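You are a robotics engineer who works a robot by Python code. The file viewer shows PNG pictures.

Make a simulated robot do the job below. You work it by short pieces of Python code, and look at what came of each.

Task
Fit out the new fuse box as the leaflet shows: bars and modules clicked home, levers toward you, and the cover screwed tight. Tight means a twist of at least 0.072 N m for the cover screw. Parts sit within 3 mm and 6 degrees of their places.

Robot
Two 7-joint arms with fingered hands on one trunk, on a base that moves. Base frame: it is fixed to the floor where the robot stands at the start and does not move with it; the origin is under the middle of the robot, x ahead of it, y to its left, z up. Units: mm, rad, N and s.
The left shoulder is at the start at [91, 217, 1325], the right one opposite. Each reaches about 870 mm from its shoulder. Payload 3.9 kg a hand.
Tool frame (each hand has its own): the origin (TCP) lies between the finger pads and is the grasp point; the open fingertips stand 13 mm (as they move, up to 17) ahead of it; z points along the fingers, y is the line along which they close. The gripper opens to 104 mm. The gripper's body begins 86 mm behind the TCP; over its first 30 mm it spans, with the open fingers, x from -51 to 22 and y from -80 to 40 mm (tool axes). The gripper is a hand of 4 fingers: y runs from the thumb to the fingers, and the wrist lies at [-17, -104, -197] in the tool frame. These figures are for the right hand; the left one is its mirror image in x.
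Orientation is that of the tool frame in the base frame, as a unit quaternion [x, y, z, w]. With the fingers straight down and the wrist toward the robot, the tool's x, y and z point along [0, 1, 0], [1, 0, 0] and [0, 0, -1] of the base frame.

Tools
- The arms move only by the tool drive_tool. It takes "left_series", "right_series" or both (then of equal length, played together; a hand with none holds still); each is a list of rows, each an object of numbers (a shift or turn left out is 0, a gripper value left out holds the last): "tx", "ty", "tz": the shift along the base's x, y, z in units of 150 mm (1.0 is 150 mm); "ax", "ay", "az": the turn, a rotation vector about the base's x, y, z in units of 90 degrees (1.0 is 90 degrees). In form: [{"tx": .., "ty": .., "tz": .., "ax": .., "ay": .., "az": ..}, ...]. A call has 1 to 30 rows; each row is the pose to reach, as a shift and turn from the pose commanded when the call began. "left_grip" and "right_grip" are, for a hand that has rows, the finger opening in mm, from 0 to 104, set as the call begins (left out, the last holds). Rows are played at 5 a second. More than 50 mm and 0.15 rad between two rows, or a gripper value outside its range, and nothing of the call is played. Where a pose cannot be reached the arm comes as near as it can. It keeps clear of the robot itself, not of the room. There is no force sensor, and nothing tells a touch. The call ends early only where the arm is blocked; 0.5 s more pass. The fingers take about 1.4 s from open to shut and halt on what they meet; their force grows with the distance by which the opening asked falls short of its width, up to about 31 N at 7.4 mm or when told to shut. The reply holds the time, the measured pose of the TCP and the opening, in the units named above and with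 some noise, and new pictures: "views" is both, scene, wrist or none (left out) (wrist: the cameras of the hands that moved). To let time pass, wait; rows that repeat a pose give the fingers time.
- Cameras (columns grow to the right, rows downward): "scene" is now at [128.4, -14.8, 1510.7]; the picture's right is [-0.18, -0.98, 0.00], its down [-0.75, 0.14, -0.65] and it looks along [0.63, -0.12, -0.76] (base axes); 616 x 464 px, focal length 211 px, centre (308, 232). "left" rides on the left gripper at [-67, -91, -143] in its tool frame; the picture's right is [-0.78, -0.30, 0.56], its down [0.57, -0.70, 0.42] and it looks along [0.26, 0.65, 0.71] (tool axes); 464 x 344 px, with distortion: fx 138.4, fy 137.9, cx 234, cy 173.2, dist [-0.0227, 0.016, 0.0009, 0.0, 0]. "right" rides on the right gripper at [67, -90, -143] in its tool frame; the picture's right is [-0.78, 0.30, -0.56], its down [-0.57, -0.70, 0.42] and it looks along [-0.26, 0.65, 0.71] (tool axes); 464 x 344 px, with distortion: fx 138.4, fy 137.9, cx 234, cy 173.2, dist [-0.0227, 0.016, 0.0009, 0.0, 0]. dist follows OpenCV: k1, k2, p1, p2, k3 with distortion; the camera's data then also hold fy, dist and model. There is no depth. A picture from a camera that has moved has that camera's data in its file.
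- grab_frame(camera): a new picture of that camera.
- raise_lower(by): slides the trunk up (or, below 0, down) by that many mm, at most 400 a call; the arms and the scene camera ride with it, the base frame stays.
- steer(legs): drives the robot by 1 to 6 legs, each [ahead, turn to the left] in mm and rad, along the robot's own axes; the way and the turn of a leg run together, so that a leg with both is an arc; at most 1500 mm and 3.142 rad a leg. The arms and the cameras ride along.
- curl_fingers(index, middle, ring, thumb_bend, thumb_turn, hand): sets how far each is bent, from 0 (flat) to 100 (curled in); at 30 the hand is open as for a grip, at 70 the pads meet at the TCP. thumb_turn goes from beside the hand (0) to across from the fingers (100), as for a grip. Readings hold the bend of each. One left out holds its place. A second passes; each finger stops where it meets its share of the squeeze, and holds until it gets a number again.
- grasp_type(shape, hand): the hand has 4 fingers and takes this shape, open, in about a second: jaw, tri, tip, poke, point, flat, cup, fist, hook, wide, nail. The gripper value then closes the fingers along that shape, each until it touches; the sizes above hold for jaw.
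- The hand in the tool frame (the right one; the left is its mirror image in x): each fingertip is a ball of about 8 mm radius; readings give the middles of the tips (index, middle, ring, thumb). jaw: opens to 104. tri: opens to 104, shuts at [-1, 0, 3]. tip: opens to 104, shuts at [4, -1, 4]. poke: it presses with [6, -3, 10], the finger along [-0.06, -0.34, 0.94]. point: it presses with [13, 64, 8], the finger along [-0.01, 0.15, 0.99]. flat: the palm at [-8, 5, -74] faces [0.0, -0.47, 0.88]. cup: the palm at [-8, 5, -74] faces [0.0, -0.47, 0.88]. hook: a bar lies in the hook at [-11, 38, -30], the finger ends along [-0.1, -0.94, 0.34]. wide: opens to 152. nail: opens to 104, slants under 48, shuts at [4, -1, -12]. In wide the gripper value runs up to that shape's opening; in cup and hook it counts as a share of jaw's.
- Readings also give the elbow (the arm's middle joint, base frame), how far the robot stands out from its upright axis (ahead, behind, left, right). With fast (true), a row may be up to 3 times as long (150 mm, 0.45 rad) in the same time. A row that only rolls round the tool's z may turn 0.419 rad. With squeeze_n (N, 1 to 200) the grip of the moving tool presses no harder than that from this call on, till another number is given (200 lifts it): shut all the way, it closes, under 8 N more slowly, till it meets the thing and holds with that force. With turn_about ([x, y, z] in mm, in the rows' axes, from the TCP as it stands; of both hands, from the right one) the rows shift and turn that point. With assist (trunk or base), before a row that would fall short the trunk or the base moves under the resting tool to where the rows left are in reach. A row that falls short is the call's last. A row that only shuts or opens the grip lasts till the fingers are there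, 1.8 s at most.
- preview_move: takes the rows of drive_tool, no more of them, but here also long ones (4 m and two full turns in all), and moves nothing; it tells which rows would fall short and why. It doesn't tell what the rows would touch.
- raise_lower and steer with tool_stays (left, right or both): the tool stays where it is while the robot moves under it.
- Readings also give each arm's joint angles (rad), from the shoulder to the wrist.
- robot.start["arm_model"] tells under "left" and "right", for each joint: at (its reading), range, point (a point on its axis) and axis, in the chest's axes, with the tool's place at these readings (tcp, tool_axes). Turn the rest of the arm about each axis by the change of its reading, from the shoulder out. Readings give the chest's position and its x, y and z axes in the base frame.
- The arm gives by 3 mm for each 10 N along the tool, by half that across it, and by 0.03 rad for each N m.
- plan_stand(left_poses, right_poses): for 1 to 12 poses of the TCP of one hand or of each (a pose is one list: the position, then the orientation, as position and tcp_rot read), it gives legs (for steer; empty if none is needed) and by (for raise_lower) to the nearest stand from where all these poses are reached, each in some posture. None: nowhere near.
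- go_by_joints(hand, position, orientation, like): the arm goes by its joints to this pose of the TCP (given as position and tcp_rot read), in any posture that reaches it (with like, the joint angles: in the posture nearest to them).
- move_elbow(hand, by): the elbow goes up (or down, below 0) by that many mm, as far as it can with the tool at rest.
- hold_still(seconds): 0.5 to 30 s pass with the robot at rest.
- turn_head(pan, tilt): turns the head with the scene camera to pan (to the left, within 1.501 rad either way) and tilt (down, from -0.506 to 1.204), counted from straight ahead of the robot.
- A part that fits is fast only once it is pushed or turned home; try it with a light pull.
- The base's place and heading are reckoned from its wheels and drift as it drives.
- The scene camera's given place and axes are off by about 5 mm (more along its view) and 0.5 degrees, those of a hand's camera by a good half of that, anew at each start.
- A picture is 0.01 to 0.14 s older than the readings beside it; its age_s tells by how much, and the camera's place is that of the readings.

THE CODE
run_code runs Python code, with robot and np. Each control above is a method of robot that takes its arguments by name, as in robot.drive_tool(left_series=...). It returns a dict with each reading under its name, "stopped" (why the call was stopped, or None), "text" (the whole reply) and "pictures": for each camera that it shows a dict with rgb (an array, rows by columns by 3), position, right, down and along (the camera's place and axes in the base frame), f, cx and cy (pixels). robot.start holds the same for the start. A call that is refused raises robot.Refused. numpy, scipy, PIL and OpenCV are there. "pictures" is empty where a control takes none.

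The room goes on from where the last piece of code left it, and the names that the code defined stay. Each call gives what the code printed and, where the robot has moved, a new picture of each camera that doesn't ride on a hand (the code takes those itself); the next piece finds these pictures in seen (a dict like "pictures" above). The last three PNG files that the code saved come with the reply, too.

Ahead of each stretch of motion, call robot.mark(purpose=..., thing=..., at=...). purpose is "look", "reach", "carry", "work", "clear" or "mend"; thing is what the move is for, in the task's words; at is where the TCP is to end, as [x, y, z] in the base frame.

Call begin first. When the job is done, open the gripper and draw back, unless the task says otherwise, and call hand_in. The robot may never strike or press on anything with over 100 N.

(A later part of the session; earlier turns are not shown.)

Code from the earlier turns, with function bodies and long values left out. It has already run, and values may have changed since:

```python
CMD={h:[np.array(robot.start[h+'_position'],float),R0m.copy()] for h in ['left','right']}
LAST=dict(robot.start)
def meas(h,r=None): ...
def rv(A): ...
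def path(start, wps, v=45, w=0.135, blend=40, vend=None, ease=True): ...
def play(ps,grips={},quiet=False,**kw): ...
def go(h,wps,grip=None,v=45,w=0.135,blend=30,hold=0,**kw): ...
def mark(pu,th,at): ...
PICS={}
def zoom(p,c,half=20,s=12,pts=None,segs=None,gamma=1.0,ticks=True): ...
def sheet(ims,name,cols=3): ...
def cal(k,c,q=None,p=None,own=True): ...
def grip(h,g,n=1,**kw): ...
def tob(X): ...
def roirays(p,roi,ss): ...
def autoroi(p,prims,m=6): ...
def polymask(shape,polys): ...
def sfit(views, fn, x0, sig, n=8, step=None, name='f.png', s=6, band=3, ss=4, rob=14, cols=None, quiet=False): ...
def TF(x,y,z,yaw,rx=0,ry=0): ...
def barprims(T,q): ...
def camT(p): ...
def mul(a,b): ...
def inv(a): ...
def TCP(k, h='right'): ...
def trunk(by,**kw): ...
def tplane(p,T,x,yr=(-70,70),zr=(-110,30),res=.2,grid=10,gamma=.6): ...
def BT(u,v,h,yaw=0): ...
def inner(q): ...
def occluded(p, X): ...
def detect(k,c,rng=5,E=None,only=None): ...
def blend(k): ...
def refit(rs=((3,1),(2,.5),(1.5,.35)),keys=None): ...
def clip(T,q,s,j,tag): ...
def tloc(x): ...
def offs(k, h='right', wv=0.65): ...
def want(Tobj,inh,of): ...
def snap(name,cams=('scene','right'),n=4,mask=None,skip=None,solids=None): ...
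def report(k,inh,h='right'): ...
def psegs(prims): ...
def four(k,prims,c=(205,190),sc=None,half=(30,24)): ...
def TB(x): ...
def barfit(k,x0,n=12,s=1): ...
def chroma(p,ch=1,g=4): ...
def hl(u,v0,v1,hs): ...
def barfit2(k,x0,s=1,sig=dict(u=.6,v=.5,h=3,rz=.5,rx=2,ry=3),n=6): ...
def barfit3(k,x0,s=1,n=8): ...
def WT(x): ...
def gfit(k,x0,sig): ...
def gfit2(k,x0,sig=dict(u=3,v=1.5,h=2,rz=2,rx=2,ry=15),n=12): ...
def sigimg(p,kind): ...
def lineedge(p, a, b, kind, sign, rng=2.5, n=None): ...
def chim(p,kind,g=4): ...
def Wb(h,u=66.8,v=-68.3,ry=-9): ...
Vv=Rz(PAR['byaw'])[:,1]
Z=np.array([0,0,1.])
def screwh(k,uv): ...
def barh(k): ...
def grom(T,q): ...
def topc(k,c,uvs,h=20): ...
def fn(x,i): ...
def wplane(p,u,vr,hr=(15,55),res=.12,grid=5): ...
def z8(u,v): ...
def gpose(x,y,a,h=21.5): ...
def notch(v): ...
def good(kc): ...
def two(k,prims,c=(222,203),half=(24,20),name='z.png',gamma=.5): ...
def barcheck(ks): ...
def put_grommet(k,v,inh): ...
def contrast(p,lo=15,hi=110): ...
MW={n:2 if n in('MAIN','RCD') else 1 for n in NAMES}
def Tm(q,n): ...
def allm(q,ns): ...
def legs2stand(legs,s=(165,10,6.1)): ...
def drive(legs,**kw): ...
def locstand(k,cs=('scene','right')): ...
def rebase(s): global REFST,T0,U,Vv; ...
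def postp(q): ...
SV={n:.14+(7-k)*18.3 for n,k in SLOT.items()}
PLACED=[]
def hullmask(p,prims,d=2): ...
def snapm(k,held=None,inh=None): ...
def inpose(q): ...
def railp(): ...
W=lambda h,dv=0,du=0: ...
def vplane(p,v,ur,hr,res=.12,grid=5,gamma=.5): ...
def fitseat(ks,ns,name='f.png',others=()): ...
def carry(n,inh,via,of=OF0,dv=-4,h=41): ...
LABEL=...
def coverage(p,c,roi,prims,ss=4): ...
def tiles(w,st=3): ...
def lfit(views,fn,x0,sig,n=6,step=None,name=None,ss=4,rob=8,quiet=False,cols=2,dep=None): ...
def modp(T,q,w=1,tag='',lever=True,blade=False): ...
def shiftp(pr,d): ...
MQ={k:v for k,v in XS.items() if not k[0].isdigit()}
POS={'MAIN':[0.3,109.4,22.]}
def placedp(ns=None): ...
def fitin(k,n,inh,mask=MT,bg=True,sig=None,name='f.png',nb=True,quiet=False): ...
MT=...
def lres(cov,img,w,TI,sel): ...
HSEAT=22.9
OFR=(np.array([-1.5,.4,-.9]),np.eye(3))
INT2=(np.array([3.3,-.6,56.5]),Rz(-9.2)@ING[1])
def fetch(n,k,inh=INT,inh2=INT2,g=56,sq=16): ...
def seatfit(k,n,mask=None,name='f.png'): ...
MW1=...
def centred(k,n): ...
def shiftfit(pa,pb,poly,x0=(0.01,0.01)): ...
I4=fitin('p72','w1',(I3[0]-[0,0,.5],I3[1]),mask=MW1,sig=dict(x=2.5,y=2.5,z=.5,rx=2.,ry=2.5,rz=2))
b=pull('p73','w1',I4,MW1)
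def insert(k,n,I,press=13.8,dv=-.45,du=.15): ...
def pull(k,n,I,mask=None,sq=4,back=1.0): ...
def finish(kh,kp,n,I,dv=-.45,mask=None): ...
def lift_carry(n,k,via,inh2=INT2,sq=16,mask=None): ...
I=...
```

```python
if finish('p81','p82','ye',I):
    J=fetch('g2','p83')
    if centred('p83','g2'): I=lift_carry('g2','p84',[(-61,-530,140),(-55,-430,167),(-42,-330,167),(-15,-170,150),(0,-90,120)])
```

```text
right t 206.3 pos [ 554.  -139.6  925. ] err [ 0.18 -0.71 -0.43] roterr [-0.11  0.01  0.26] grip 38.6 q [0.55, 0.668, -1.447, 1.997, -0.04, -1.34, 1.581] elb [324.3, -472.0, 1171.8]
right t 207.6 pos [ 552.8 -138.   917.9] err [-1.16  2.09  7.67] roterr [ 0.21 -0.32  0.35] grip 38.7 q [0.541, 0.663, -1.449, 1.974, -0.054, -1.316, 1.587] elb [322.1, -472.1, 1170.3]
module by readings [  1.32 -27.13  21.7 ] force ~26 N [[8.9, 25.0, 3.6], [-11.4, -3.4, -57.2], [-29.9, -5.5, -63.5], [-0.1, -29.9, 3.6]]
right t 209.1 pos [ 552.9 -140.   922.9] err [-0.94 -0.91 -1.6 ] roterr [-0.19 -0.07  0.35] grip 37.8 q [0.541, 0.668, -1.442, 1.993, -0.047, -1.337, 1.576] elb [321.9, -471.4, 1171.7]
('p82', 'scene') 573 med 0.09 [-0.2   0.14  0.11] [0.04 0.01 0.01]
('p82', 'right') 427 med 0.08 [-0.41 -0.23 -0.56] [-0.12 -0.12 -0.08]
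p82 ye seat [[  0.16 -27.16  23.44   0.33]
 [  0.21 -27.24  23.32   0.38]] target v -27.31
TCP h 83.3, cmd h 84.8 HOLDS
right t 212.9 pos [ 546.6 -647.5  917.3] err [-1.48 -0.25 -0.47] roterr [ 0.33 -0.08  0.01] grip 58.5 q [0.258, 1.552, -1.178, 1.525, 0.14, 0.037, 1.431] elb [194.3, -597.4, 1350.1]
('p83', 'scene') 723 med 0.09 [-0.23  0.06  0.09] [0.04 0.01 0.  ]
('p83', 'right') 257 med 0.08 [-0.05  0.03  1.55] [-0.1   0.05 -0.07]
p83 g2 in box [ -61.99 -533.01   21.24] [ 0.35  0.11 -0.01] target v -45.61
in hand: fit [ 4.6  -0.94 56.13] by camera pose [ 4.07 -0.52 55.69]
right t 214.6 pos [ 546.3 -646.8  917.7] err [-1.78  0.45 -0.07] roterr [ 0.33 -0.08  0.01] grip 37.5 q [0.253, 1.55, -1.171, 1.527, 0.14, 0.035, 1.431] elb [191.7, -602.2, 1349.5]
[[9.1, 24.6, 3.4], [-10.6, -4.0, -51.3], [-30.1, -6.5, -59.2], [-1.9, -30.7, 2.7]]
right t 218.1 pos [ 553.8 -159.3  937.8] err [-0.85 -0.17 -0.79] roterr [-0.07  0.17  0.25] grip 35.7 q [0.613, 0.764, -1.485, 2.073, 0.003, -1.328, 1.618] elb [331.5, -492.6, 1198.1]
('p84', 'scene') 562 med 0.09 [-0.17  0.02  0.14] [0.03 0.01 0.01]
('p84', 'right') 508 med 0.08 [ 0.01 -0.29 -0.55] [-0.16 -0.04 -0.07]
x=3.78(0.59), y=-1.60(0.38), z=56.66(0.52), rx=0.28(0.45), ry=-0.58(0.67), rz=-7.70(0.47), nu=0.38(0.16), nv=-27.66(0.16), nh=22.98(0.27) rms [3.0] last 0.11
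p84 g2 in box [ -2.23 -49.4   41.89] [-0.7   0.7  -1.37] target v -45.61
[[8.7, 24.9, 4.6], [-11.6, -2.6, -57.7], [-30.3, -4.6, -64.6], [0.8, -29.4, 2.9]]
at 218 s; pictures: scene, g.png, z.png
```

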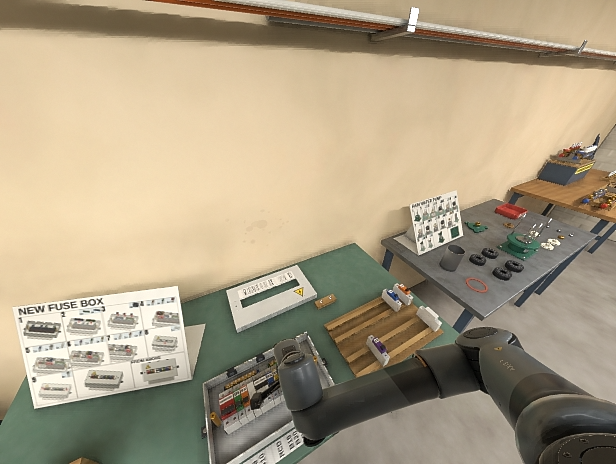

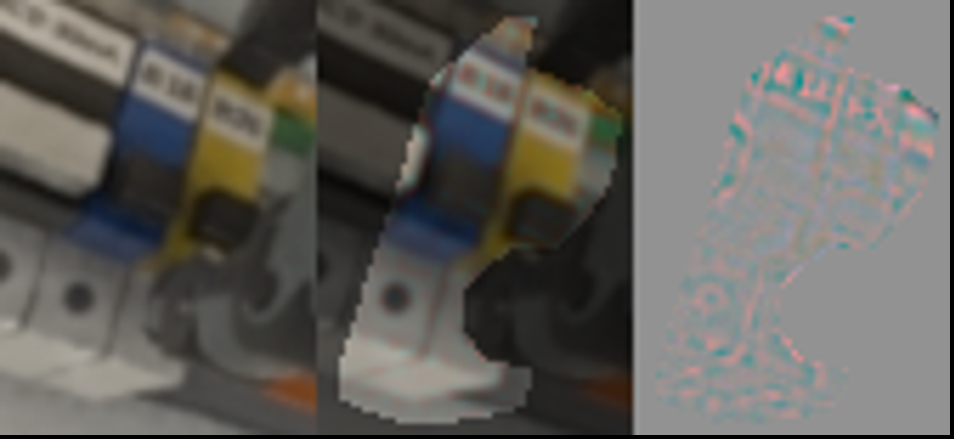

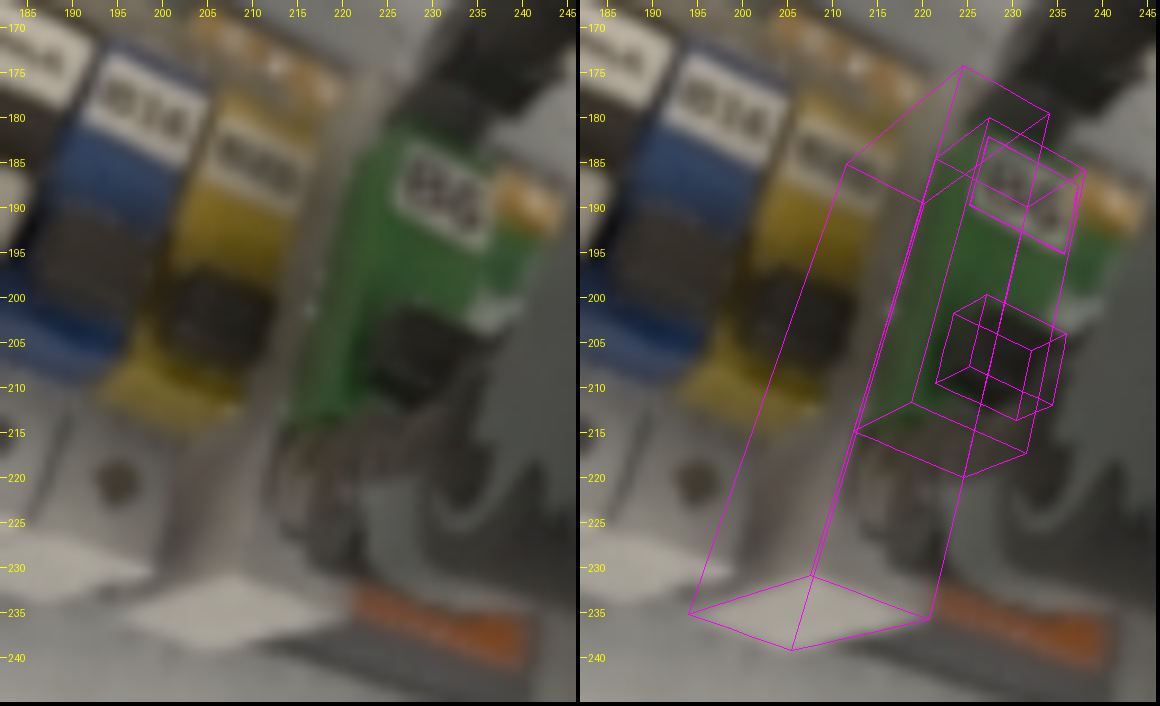

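```python
if finish('p84','p85','g2',I):
    J=fetch('pu','p86')
    if centred('p86','pu'): I=lift_carry('pu','p87',[(-58,-345,140),(-20,-180,150),(0,-108,128)])
```

```text
right t 219.2 pos [ 554.7 -157.2  925.6] err [-1.2  -0.88 -0.13] roterr [0.21 0.02 0.19] grip 35.7 q [0.597, 0.761, -1.496, 2.035, -0.037, -1.264, 1.625] elb [327.1, -491.5, 1193.0]
right t 220.5 pos [ 553.7 -156.6  920.1] err [-2.33  0.92  9.57] roterr [ 0.7  -0.15  0.19] grip 36.4 q [0.586, 0.754, -1.496, 2.009, -0.049, -1.239, 1.628] elb [324.6, -487.2, 1189.6]
module by readings [  0.66 -45.1   23.84] force ~33 N [[8.7, 24.9, 4.6], [-11.6, -2.6, -57.7], [-30.3, -4.6, -64.6], [0.5, -30.0, 2.5]]
right t 222.0 pos [ 555.8 -157.4  924.7] err [-0.12 -0.88 -2.  ] roterr [0.13 0.1  0.19] grip 36.9 q [0.588, 0.759, -1.489, 2.032, -0.038, -1.264, 1.616] elb [320.8, -490.8, 1190.8]
('p85', 'scene') 574 med 0.09 [-0.16  0.1   0.24] [0.04 0.   0.01]
('p85', 'right') 402 med 0.08 [-0.21  0.03 -1.33] [-0.18 -0.14 -0.07]
p85 g2 seat [[  0.01 -45.73  23.36   0.87]
 [  0.04 -45.72  23.42   0.81]] target v -45.61
TCP h 85.0, cmd h 87.0 HOLDS
right t 225.0 pos [ 525.6 -463.4  918.2] err [-1.36 -0.95  0.43] roterr [0.08 0.01 0.17] grip 56.0 q [0.316, 1.548, -1.307, 2.009, -0.175, -0.463, 1.74] elb [196.9, -602.9, 1346.8]
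('p86', 'scene') 707 med 0.10 [-0.12 -0.07  0.18] [ 0.04  0.   -0.  ]
('p86', 'right') 623 med 0.11 [-0.4   0.37  0.36] [-0.09 -0.11 -0.08]
p86 pu in box [ -61.62 -347.76   21.3 ] [ 0.03  0.14 -0.04] target v -63.91
in hand: fit [ 4.17  0.47 55.83] by camera pose [ 4.32  0.41 55.46]
right t 226.9 pos [ 525.6 -463.2  918.5] err [-1.36 -0.75  0.73] roterr [0.08 0.01 0.17] grip 38.1 q [0.314, 1.548, -1.306, 2.009, -0.178, -0.463, 1.744] elb [196.9, -602.9, 1346.8]
[[8.9, 24.6, 3.3], [-10.5, -3.1, -54.2], [-29.5, -6.6, -62.2], [-1.7, -28.8, 3.9]]
right t 229.8 pos [ 554.8 -178.2  937.8] err [-1.93 -0.89 -0.79] roterr [0.01 0.25 0.09] grip 37.9 q [0.618, 0.827, -1.484, 2.1, 0.012, -1.293, 1.62] elb [325.3, -504.2, 1205.2]
('p87', 'scene') 569 med 0.09 [-0.16 -0.01  0.12] [0.04 0.   0.  ]
('p87', 'right') 500 med 0.09 [ 0.   -1.04 -0.81] [-0.05 -0.08 -0.13]
x=3.91(0.51), y=-1.02(0.38), z=56.24(0.49), rx=0.55(0.45), ry=0.17(0.62), rz=-8.87(0.42), nu=0.33(0.17), nv=-46.42(0.18), nh=23.00(0.27) rms [2.7] last 0.1
p87 pu in box [ -1.8  -67.29  43.35] [ 0.18  0.93 -0.2 ] target v -63.91
[[9.1, 25.7, 3.6], [-10.9, -2.4, -57.2], [-30.5, -3.7, -63.5], [0.2, -28.5, 2.7]]
at 230 s; pictures: scene, g.png, z.png
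```

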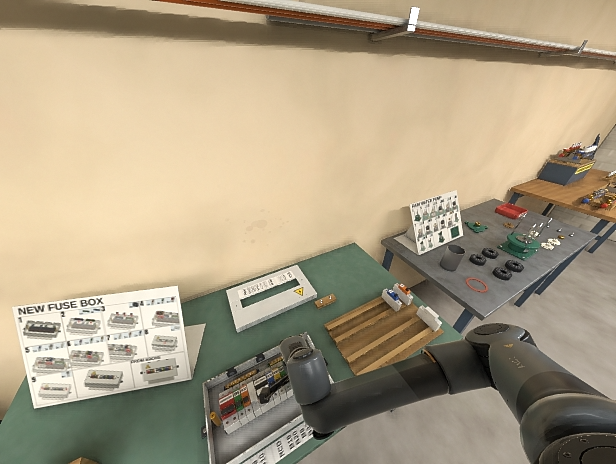

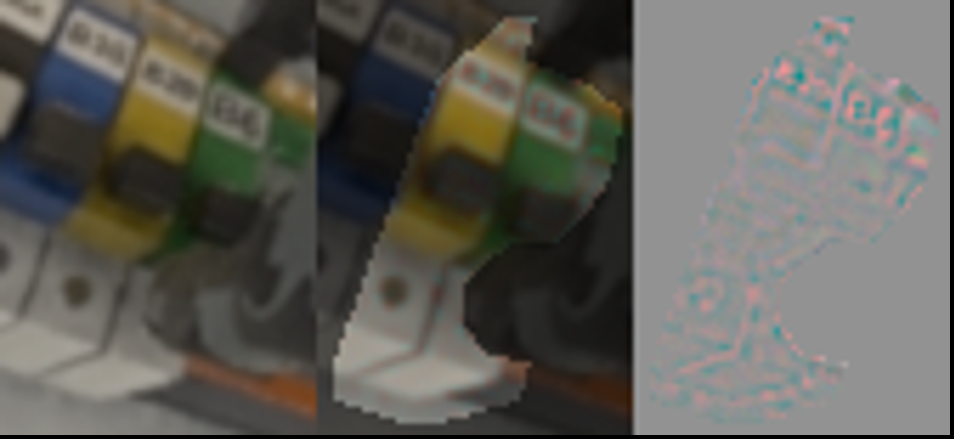

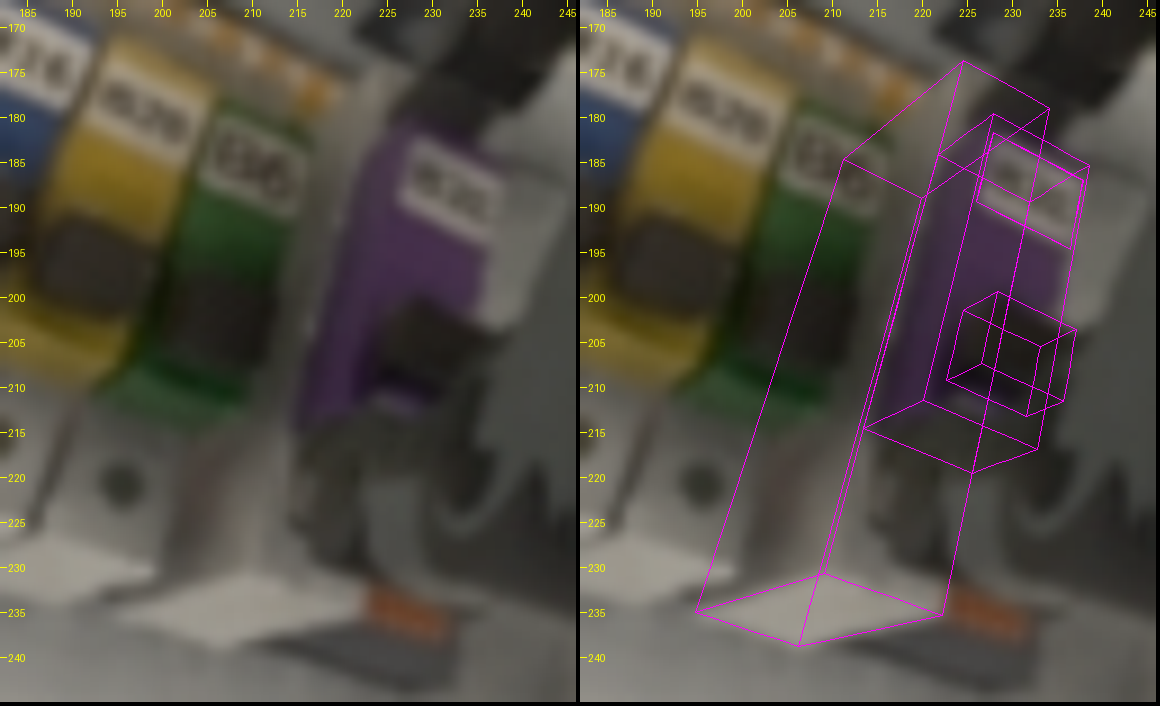

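```python
if finish('p87','p88','pu',I,dv=-.6):
    J=fetch('bl2','p89')
    if centred('p89','bl2'): I=lift_carry('bl2','p90',[(62,-528,128),(20,-190,152),(0,-118,146)])
```

```text
right t 231.0 pos [ 555.7 -175.6  925.1] err [-1.65 -1.44  0.62] roterr [ 0.08  0.2  -0.12] grip 37.9 q [0.597, 0.805, -1.497, 2.051, -0.038, -1.264, 1.641] elb [322.4, -503.6, 1200.7]
right t 232.3 pos [ 557.4 -173.7  918.8] err [-0.08  1.65  9.52] roterr [ 0.31 -0.04  0.05] grip 38.3 q [0.59, 0.792, -1.497, 2.025, -0.049, -1.244, 1.641] elb [322.7, -499.5, 1197.0]
module by readings [  3.16 -63.69  22.88] force ~30 N [[8.6, 25.6, 4.2], [-10.9, -2.4, -57.2], [-30.5, -3.7, -63.5], [0.7, -29.1, 2.6]]
right t 233.8 pos [ 555.9 -174.1  925.1] err [-1.47  0.26 -0.3 ] roterr [-0.09 -0.12  0.04] grip 39.1 q [0.602, 0.801, -1.508, 2.047, -0.045, -1.269, 1.646] elb [323.9, -502.1, 1199.2]
('p88', 'scene') 572 med 0.10 [-0.2   0.04  0.21] [0.04 0.01 0.  ]
('p88', 'right') 409 med 0.08 [ 0.03 -0.66 -0.46] [-0.11 -0.09 -0.09]
p88 pu seat [[  0.31 -65.89  23.79  -0.53]
 [ -0.22 -64.55  27.88  -0.08]] target v -63.91
TCP h 85.2, cmd h 85.7 CAME UP?
at 234 s; pictures: scene, g.png
```

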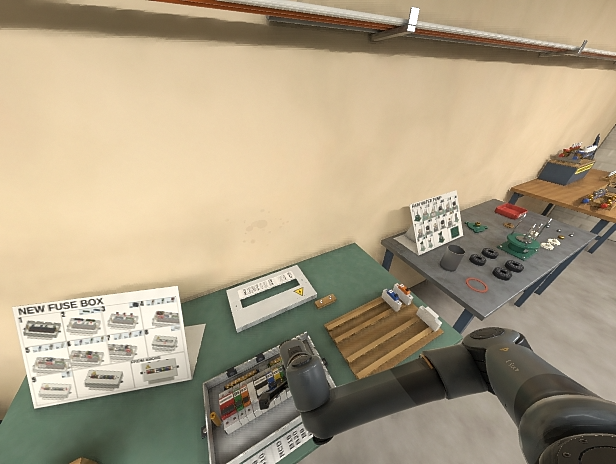

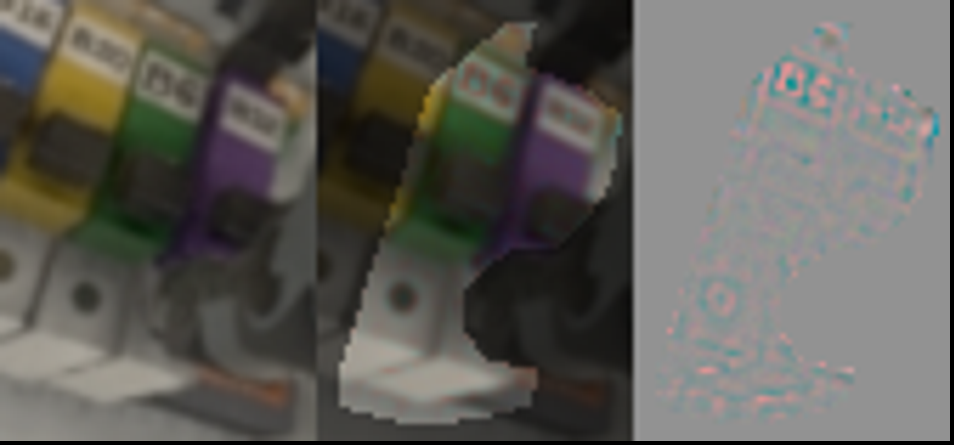

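```python
I2=fitin('p88','pu',(I[0]+[0,0,1],I[1]),sig=dict(x=2,y=1.5,z=2,rx=1.5,ry=2.5,rz=2));print(LAST['right_fingertips'],tob(TCP('p88')[0]),tob(CMD['right'][0]),offs('p87',wv=1)[0],offs('p87',wv=0)[0])
p=cal('p88','right');pr=modp(mul(TCP('p88'),I2),MQ,1,'m')[:4]
sheet([zoom(p,(214,206),(32,39),10,gamma=.7),zoom(p,(214,206),(32,39),10,segs=psegs(pr),gamma=.7)],'z.png',2)
```

```text
x=3.46(0.69), y=-1.26(0.42), z=57.39(0.59), rx=0.59(0.51), ry=0.01(0.72), rz=-8.71(0.53), nu=0.36(0.16), nv=-46.31(0.16), nh=22.98(0.25) rms [2.9] last 0.24
p88 pu in box [ -0.   -64.9   27.75] [-0.27 -0.25 -0.31] target v -63.91
[[9.8, 26.1, 4.3], [-10.8, -3.0, -55.0], [-30.1, -4.4, -63.0], [-0.5, -30.0, 2.9]] [ -0.14 -68.1   85.17] [  2.48 -68.38  85.71] [-2.53 -0.24  0.69] [-1.93 -0.89 -0.79]
at 234 s; pictures: f.png, z.png
```

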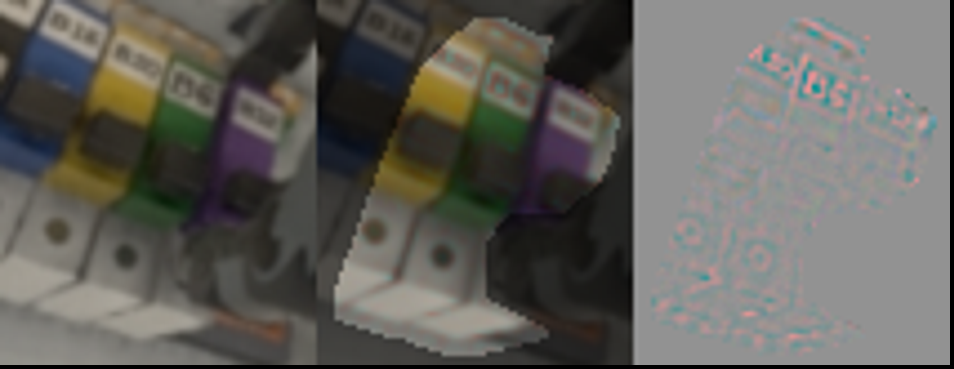

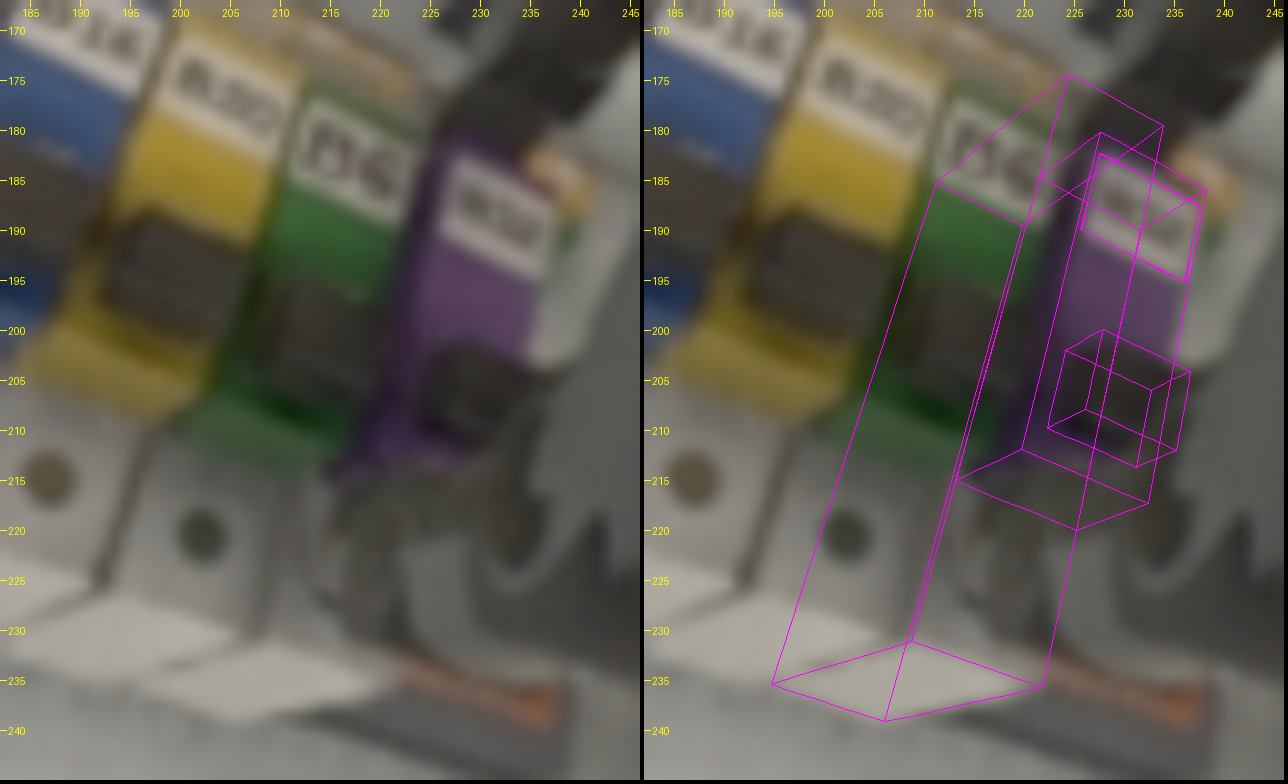

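```python
c=CMD['right'][0].copy();mark('mend',LABEL['pu'],c-6*Z)
of=offs('p88',wv=.9);W=lambda h,d=0:want(BT(0,SV['pu']-.45+d,h),I2,of)
r=grip('right',0,2,squeeze_n=16)
r=go('right',[W(37)+(4,),W(29)+(4,)],blend=4)
h=tob(mul(meas('right'),I2)[0]);print(h)
if h[2]<32.3:
    r=go('right',[W(23,-.2)+(4,),W(12,-1.3)+(3,)],blend=4,hold=1)
    snapm('p89','pu',I2);I3=fitin('p89','pu',I2,sig=dict(x=2,y=1.5,z=2,rx=1.5,ry=2.5,rz=2),name=None);print(LAST['right_fingertips'],tob(TCP('p89')[0]),tob(CMD['right'][0]));seatfit('p89','pu')
```

```text
right t 234.5 pos [ 555.9 -173.9  925. ] err [-1.47  0.46 -0.4 ] roterr [-0.09 -0.12  0.04] grip 38.0 q [0.602, 0.801, -1.508, 2.047, -0.045, -1.269, 1.646] elb [323.9, -502.1, 1199.2]
right t 235.8 pos [ 556.8 -173.9  926. ] err [-0.69  0.18 -0.61] roterr [-0.16  0.07  0.06] grip 36.8 q [0.606, 0.805, -1.499, 2.054, -0.03, -1.264, 1.632] elb [325.6, -502.5, 1204.2]
[  1.8  -64.41  28.91]
right t 237.4 pos [ 556.3 -173.7  919.6] err [-1.34  1.68  9.99] roterr [ 0.32 -0.1   0.39] grip 37.8 q [0.593, 0.799, -1.499, 2.028, -0.04, -1.23, 1.634] elb [322.7, -501.9, 1197.3]
('p89', 'scene') 569 med 0.09 [-0.12  0.07  0.2 ] [ 0.04 -0.    0.01]
('p89', 'right') 404 med 0.09 [-0.44 -0.16 -1.36] [-0.15 -0.16 -0.1 ]
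x=2.24(0.66), y=-1.00(0.45), z=56.31(0.46), rx=0.87(0.49), ry=-0.66(0.71), rz=-10.14(0.53), nu=0.13(0.16), nv=-46.24(0.16), nh=23.07(0.24) rms [3.0] last 0.36
p89 pu in box [ -0.07 -64.18  23.36] [-0.18  0.44  1.81] target v -63.91
[[8.8, 24.8, 4.4], [-11.2, -2.0, -58.5], [-30.3, -4.8, -63.7], [-0.6, -28.9, 2.9]] [  0.14 -66.88  79.66] [  2.63 -69.43  69.92]
p89 pu seat [[ -0.03 -63.83  23.84   1.3 ]
 [  0.   -63.86  23.79   1.29]] target v -63.91
at 237 s; pictures: scene, f.png
```

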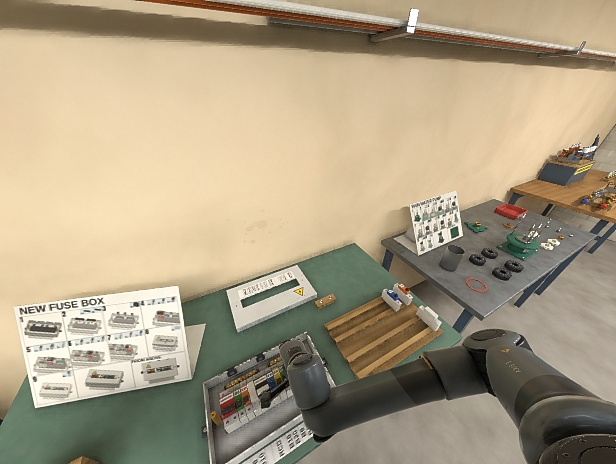

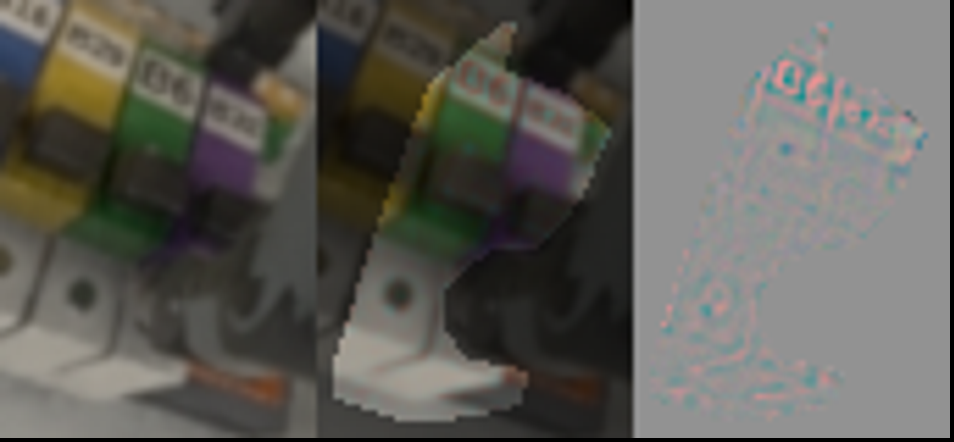

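```python
c=CMD['right'][0].copy()
r=go('right',[(c-1.2*Vv-2*Z,None,1.2)],blend=0)
def pull(k,n,I,mask=None,sq=4,back=1.0):
    c=CMD['right'][0].copy();e=meas('right')[0][2]-c[2]+.4
    p=path(CMD['right'],[(c+e*Z+back*Vv,None,e/2.5)],blend=0);p+=[p[-1]]
    p+=path(p[-1],[(c+(e+6)*Z+back*Vv,None,2.2)],blend=0)
    r=play({'right':p},{'right':36},squeeze_n=sq)
    snapm(k,n,I);b=seatfit(k,n,mask,name='g.png');t=tob(TCP(k)[0])[2]
    print('TCP h %.1f, cmd h %.1f'%(t,tob(CMD['right'][0])[2]),'HOLDS' if b[2]<24.6 else 'CAME UP?',r['right_fingertips']);return b
b=pull('p90','pu',I2,back=2.2)
```

```text
right t 238.0 pos [ 556.6 -173.4  919.5] err [-1.18  3.17 11.89] roterr [ 0.49 -0.1   0.23] grip 37.9 q [0.592, 0.798, -1.497, 2.025, -0.042, -1.229, 1.637] elb [322.2, -499.8, 1198.8]
right t 239.8 pos [ 555.5 -175.4  925.1] err [-2.03 -1.02 -0.8 ] roterr [0.   0.07 0.06] grip 37.9 q [0.607, 0.808, -1.508, 2.053, -0.031, -1.257, 1.639] elb [326.5, -504.5, 1200.9]
('p90', 'scene') 573 med 0.09 [-0.15 -0.03  0.14] [0.03 0.01 0.  ]
('p90', 'right') 408 med 0.07 [-0.4   0.04 -0.02] [-0.1  -0.11 -0.15]
p90 pu seat [[  0.14 -63.93  23.43   1.29]
 [  0.09 -63.88  23.53   1.33]] target v -63.91
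TCP h 84.7, cmd h 86.2 HOLDS [[8.8, 26.9, 4.9], [-10.8, -2.9, -53.6], [-29.0, -5.9, -62.3], [1.0, -30.2, 3.2]]
at 240 s; pictures: scene, g.png
```

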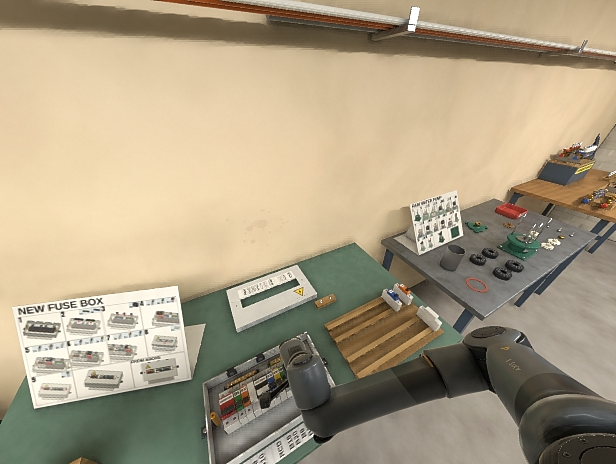

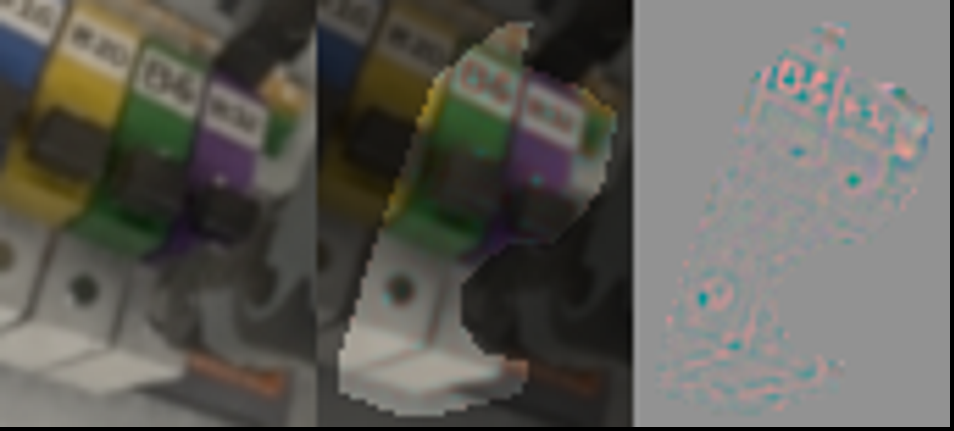

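```python
PLACED.append('pu');POS['pu']=[.15,-64.2,HSEAT,1.2];POS['g2']=[.25,-46.25,HSEAT,.5]
def insert(k,n,I,press=12,dv=-.45,du=0.,yaw=0):
    of=offs(k,wv=.85);W=lambda h,d=0:want(BT(du,SV[n]+dv+d,h,yaw),I,of)
    mark('work',LABEL[n],W(HSEAT)[0])
    r=go('right',[W(38.5)+(4,),W(29)+(4,)],blend=8)
    h=tob(mul(meas('right'),I)[0])[2]
    if h>32.3: print('RESISTS at',h);return False
    r=go('right',[W(23,-.2)+(4,),W(press,-2.2)+(3,)],blend=4,hold=1)
    print('module by readings',tob(mul(meas('right'),I)[0]),'force ~%.0f N'%(3.3*(meas('right')[0][2]-CMD['right'][0][2]-of[0][2])),r['right_fingertips'])
    return True
def finish(kh,kp,n,I,dv=-.45,mask=None,yaw=0):
    if not insert(kh,n,I,dv=dv,yaw=yaw): return False
    h=tob(mul(meas('right'),I)[0])[2]
    if h>24.6: print('NOT DOWN');return False
    b=pull(kp,n,I,mask,back=2.)
    if b[2]>=24.6: return False
    PLACED.append(n);POS[n]=[.2,b[1]-.3,HSEAT,b[3]];return True
J=fetch('bl2','p91')
if centred('p91','bl2'): I=lift_carry('bl2','p92',[(62,-528,128),(20,-190,152),(0,-118,146)])
```

```text
right t 243.3 pos [ 669.6 -634.4  917.5] err [-1.53 -1.21 -0.27] roterr [-0.08 -0.15  0.33] grip 58.4 q [0.967, 1.304, -1.813, 1.335, 1.089, -0.049, 0.75] elb [310.8, -576.9, 1349.0]
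('p91', 'scene') 697 med 0.09 [0.   0.08 0.24] [ 0.04 -0.    0.  ]
('p91', 'right') 189 med 0.07 [-0.23 -0.03  0.23] [0.01 0.01 0.01]
p91 bl2 in box [  61.33 -533.33   21.35] [ 0.21  0.25 -0.05] target v -82.21
in hand: fit [ 4.53 -0.84 56.21] by camera pose [ 4.39  0.06 55.89]
right t 244.6 pos [ 669.1 -634.2  917.1] err [-2.03 -1.01 -0.67] roterr [-0.08  0.01  0.33] grip 39.6 q [0.963, 1.306, -1.808, 1.335, 1.084, -0.052, 0.752] elb [310.7, -573.7, 1347.6]
[[8.9, 25.8, 3.8], [-10.4, -2.5, -55.7], [-29.2, -5.7, -62.3], [-2.3, -27.2, 3.3]]
right t 248.0 pos [ 557.3 -196.1  937.3] err [-1.51 -0.61 -1.29] roterr [-0.24 -0.15  0.25] grip 39.0 q [0.648, 0.892, -1.518, 2.112, 0.012, -1.244, 1.653] elb [325.4, -519.1, 1225.2]
('p92', 'scene') 575 med 0.09 [-0.15 -0.05  0.21] [0.03 0.01 0.  ]
('p92', 'right') 478 med 0.08 [-0.12 -0.53 -0.86] [-0.14 -0.12 -0.07]
x=5.01(0.49), y=-0.43(0.33), z=56.55(0.46), rx=0.24(0.39), ry=0.58(0.55), rz=-9.40(0.43), nu=0.24(0.17), nv=-64.72(0.17), nh=23.08(0.27) rms [2.9] last 0.21
p92 bl2 in box [ -1.24 -84.51  41.73] [0.36 0.32 0.37] target v -82.21
[[8.9, 25.8, 3.8], [-11.3, -2.4, -57.4], [-29.9, -4.3, -65.4], [-0.1, -27.3, 3.2]]
at 248 s; pictures: scene, z.png
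```

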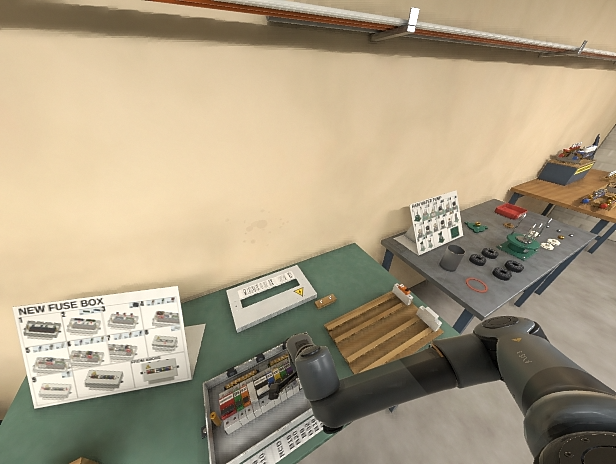

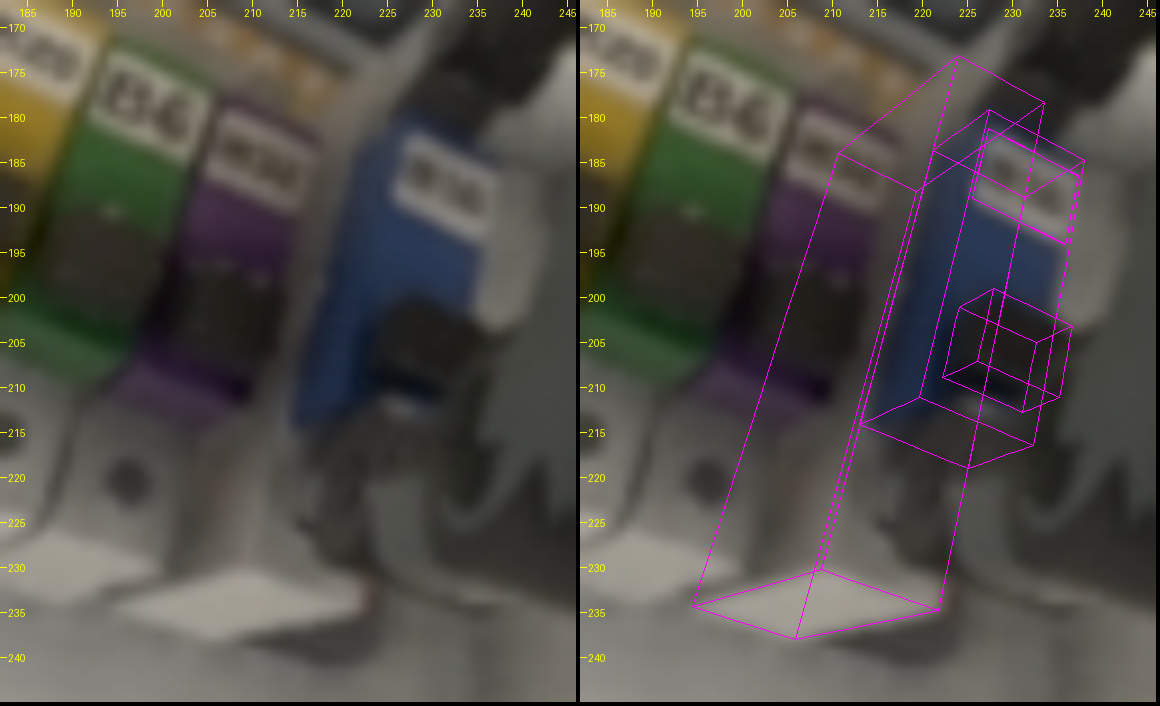

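```python
if finish('p92','p93','bl2',I,dv=-.7,yaw=.6):
    J=fetch('o2','p94')
    if centred('p94','o2'): I=lift_carry('o2','p95',[(62,-590,128),(20,-195,152),(0,-120,148)])
```

```text
right t 249.1 pos [ 557.9 -194.4  927.2] err [-1.4  -1.05  1.21] roterr [0.16 0.26 0.03] grip 38.5 q [0.635, 0.871, -1.525, 2.075, -0.007, -1.227, 1.66] elb [324.5, -514.9, 1218.0]
right t 250.8 pos [ 557.2 -192.2  919. ] err [-2.34  3.34 10.01] roterr [ 0.64 -0.08  0.11] grip 39.7 q [0.623, 0.86, -1.524, 2.046, -0.019, -1.199, 1.662] elb [321.6, -513.3, 1214.6]
module by readings [  1.07 -80.89  22.79] force ~35 N [[8.9, 25.8, 3.8], [-11.3, -2.4, -57.4], [-29.9, -4.3, -65.4], [0.0, -29.0, 3.0]]
right t 252.5 pos [ 558.2 -195.1  925.2] err [-1.12 -1.55 -0.2 ] roterr [-0.09  0.02  0.19] grip 41.6 q [0.641, 0.871, -1.534, 2.07, -0.012, -1.223, 1.663] elb [326.8, -514.3, 1216.8]
('p93', 'scene') 574 med 0.09 [-0.2  -0.08  0.21] [0.03 0.01 0.  ]
('p93', 'right') 419 med 0.09 [-0.08 -0.96 -0.62] [-0.14 -0.14 -0.04]
p93 bl2 seat [[  0.61 -84.73  24.77   0.09]
 [  0.13 -83.77  28.34   0.04]] target v -82.21
TCP h 85.5, cmd h 85.7 CAME UP? [[8.5, 27.1, 4.3], [-11.6, -2.9, -55.0], [-30.2, -5.9, -62.5], [-1.7, -28.4, 2.9]]
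at 253 s; pictures: scene, g.png
```

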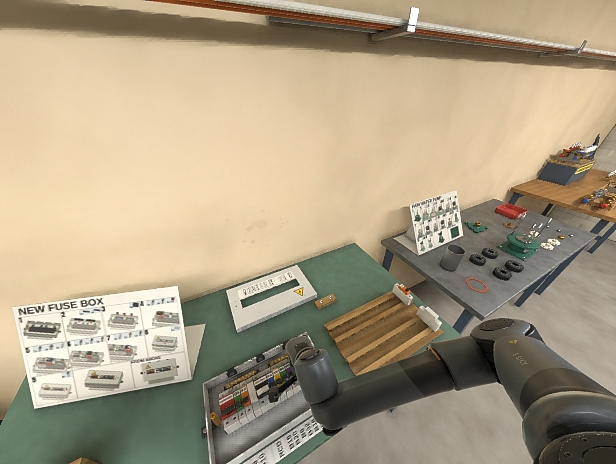

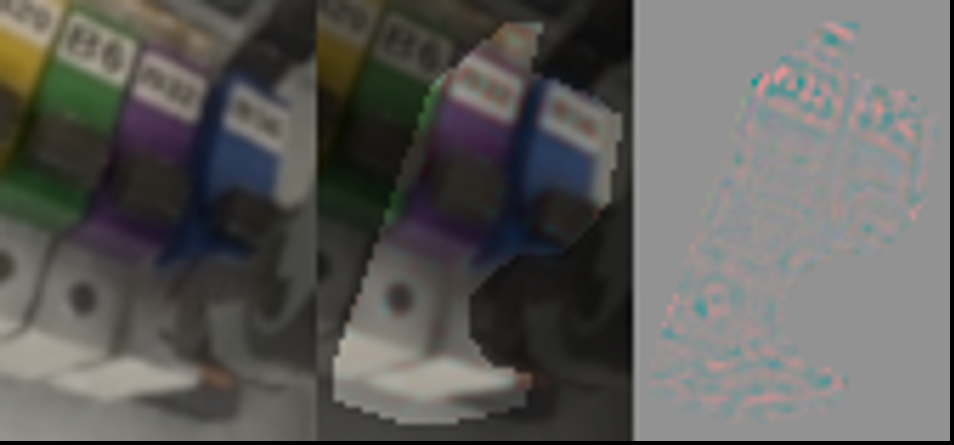

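```python
I2=fitin('p93','bl2',(I[0]+[0,0,1],I[1]),sig=dict(x=2,y=1.5,z=2,rx=1.5,ry=2.5,rz=2));print(LAST['right_fingertips'],tob(TCP('p93')[0]),tob(CMD['right'][0]),offs('p92',wv=1)[0],offs('p92',wv=0)[0])
p=cal('p93','right');pr=modp(mul(TCP('p93'),I2),MQ,1,'m')[:4]
sheet([zoom(p,(214,206),(32,39),10,gamma=.7),zoom(p,(214,206),(32,39),10,segs=psegs(pr),gamma=.7)],'z.png',2)
for k in['p56','p61','p64','p73','p76','p79','p82','p85','p88','p90','p93','p54','p60','p72','p89']: print(k,tob(TCP(k)[0])-tob(PICS[k]['cmd']['right'][0]),np.degrees(rv(TCP(k)[1]@PICS[k]['cmd']['right'][1].T)),PICS[k]['read']['right_grip_width'])
```

```text
x=6.17(0.60), y=-0.64(0.36), z=56.97(0.57), rx=0.41(0.43), ry=1.84(0.62), rz=-9.32(0.45), nu=0.28(0.16), nv=-64.62(0.15), nh=23.11(0.25) rms [3.4] last 0.12
p93 bl2 in box [  0.08 -82.69  28.44] [1.43 0.19 0.51] target v -82.21
[[8.5, 27.1, 4.3], [-11.6, -2.9, -55.0], [-30.2, -5.9, -62.5], [-1.7, -28.4, 2.9]] [ -0.32 -88.37  85.46] [  2.24 -87.68  85.71] [-3.01 -0.   -0.6 ] [-1.51 -0.61 -1.29]
p56 [-1.55 -0.39 -2.64] [-0.19  0.45  0.04] 39.1
p61 [-2.13  0.11 -1.22] [-0.17  0.18  0.02] 39.3
p64 [-2.33  0.57 -1.34] [-0.02  0.12  0.07] 40.7
p73 [-2.17  0.7  -0.76] [0.15 0.11 0.18] 36.3
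p76 [-1.61  0.24 -2.14] [0.11 0.32 0.29] 38.2
p79 [-1.88  0.47 -1.81] [-0.07  0.3   0.28] 40.4
p82 [-2.07  0.18 -1.5 ] [-0.19  0.08  0.3 ] 37.8
p85 [-2.32  0.07 -2.03] [0.15 0.32 0.14] 36.9
p88 [-2.63  0.28 -0.55] [-0.14  0.05 -0.02] 39.1
p90 [-2.92  0.21 -1.55] [-0.12  0.25  0.14] 37.9
p93 [-2.56 -0.69 -0.25] [-0.1   0.19  0.17] 41.6
p54 [-1.02  0.21 10.25] [ 0.29 -0.09 -0.05] 37.7
p60 [-1.93  0.52  7.7 ] [ 0.26  0.2  -0.05] 37.6
p72 [-1.59  2.33 10.28] [ 0.58 -0.62  0.34] 35.9
p89 [-2.49  2.55  9.74] [0.32 0.21 0.37] 37.8
at 253 s; pictures: f.png, z.png
```

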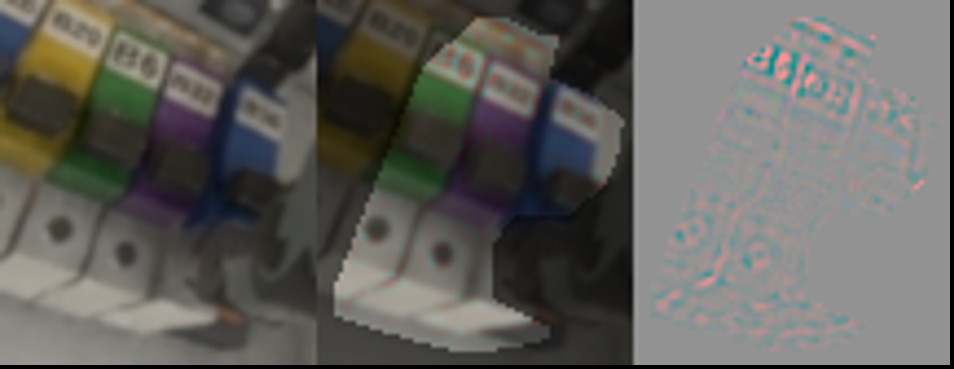

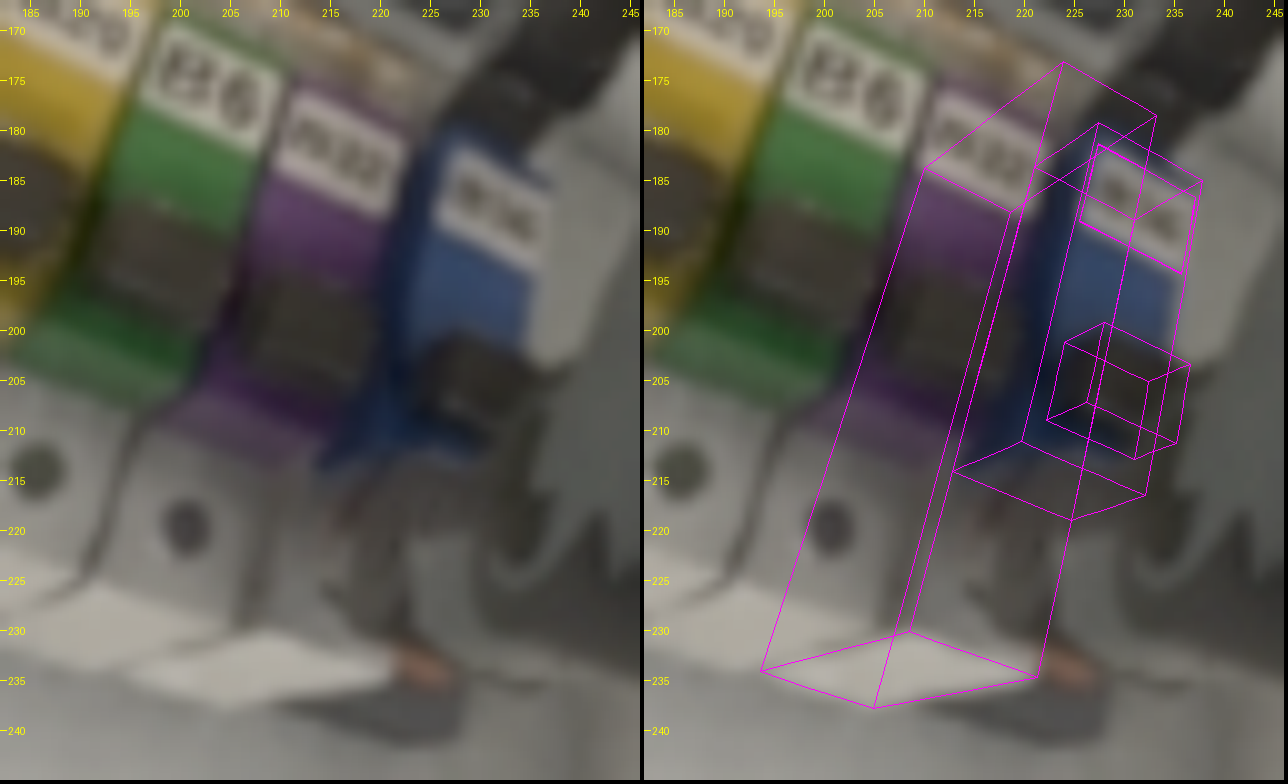

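```python
c=CMD['right'][0].copy();mark('mend',LABEL['bl2'],c-6*Z)
r=go('right',[(c+1*Z,None,.5),(c+10.5*Z+.3*Vv,None,4)],blend=2,grip=0,squeeze_n=16)
snapm('p94','bl2',I2);I=fitin('p94','bl2',I2,sig=dict(x=2,y=1.5,z=.6,rx=1.,ry=2.5,rz=2),name=None);print(LAST['right_fingertips'],offs('p94',wv=1)[0])
p=cal('p94','right');pr=modp(mul(TCP('p94'),I),MQ,1,'m')[:4]
sheet([zoom(p,(214,206),(32,39),10,gamma=.7),zoom(p,(214,206),(32,39),10,segs=psegs(pr),gamma=.7)],'z.png',2)
```

```text
right t 254.1 pos [ 557.8 -192.8  935.8] err [-1.48  0.45 -0.1 ] roterr [-0.01 -0.06  0.35] grip 38.6 q [0.648, 0.881, -1.524, 2.101, 0.003, -1.243, 1.653] elb [327.2, -515.6, 1221.6]
('p94', 'scene') 574 med 0.09 [-0.16 -0.08  0.18] [0.03 0.   0.  ]
('p94', 'right') 469 med 0.09 [ 0.12 -0.4  -0.77] [-0.15 -0.09 -0.12]
x=5.31(0.52), y=-1.01(0.34), z=56.71(0.43), rx=1.30(0.41), ry=1.79(0.62), rz=-11.30(0.47), nu=0.30(0.16), nv=-64.71(0.16), nh=23.04(0.26) rms [2.9] last 0.09
p94 bl2 in box [ -0.49 -82.26  39.13] [1.48 1.04 2.52] target v -82.21
[[8.5, 27.1, 4.3], [-11.4, -3.5, -57.3], [-29.8, -5.1, -64.1], [-1.9, -28.6, 3.2]] [-2.67 -0.12 -0.33]
at 254 s; pictures: scene, z.png
```

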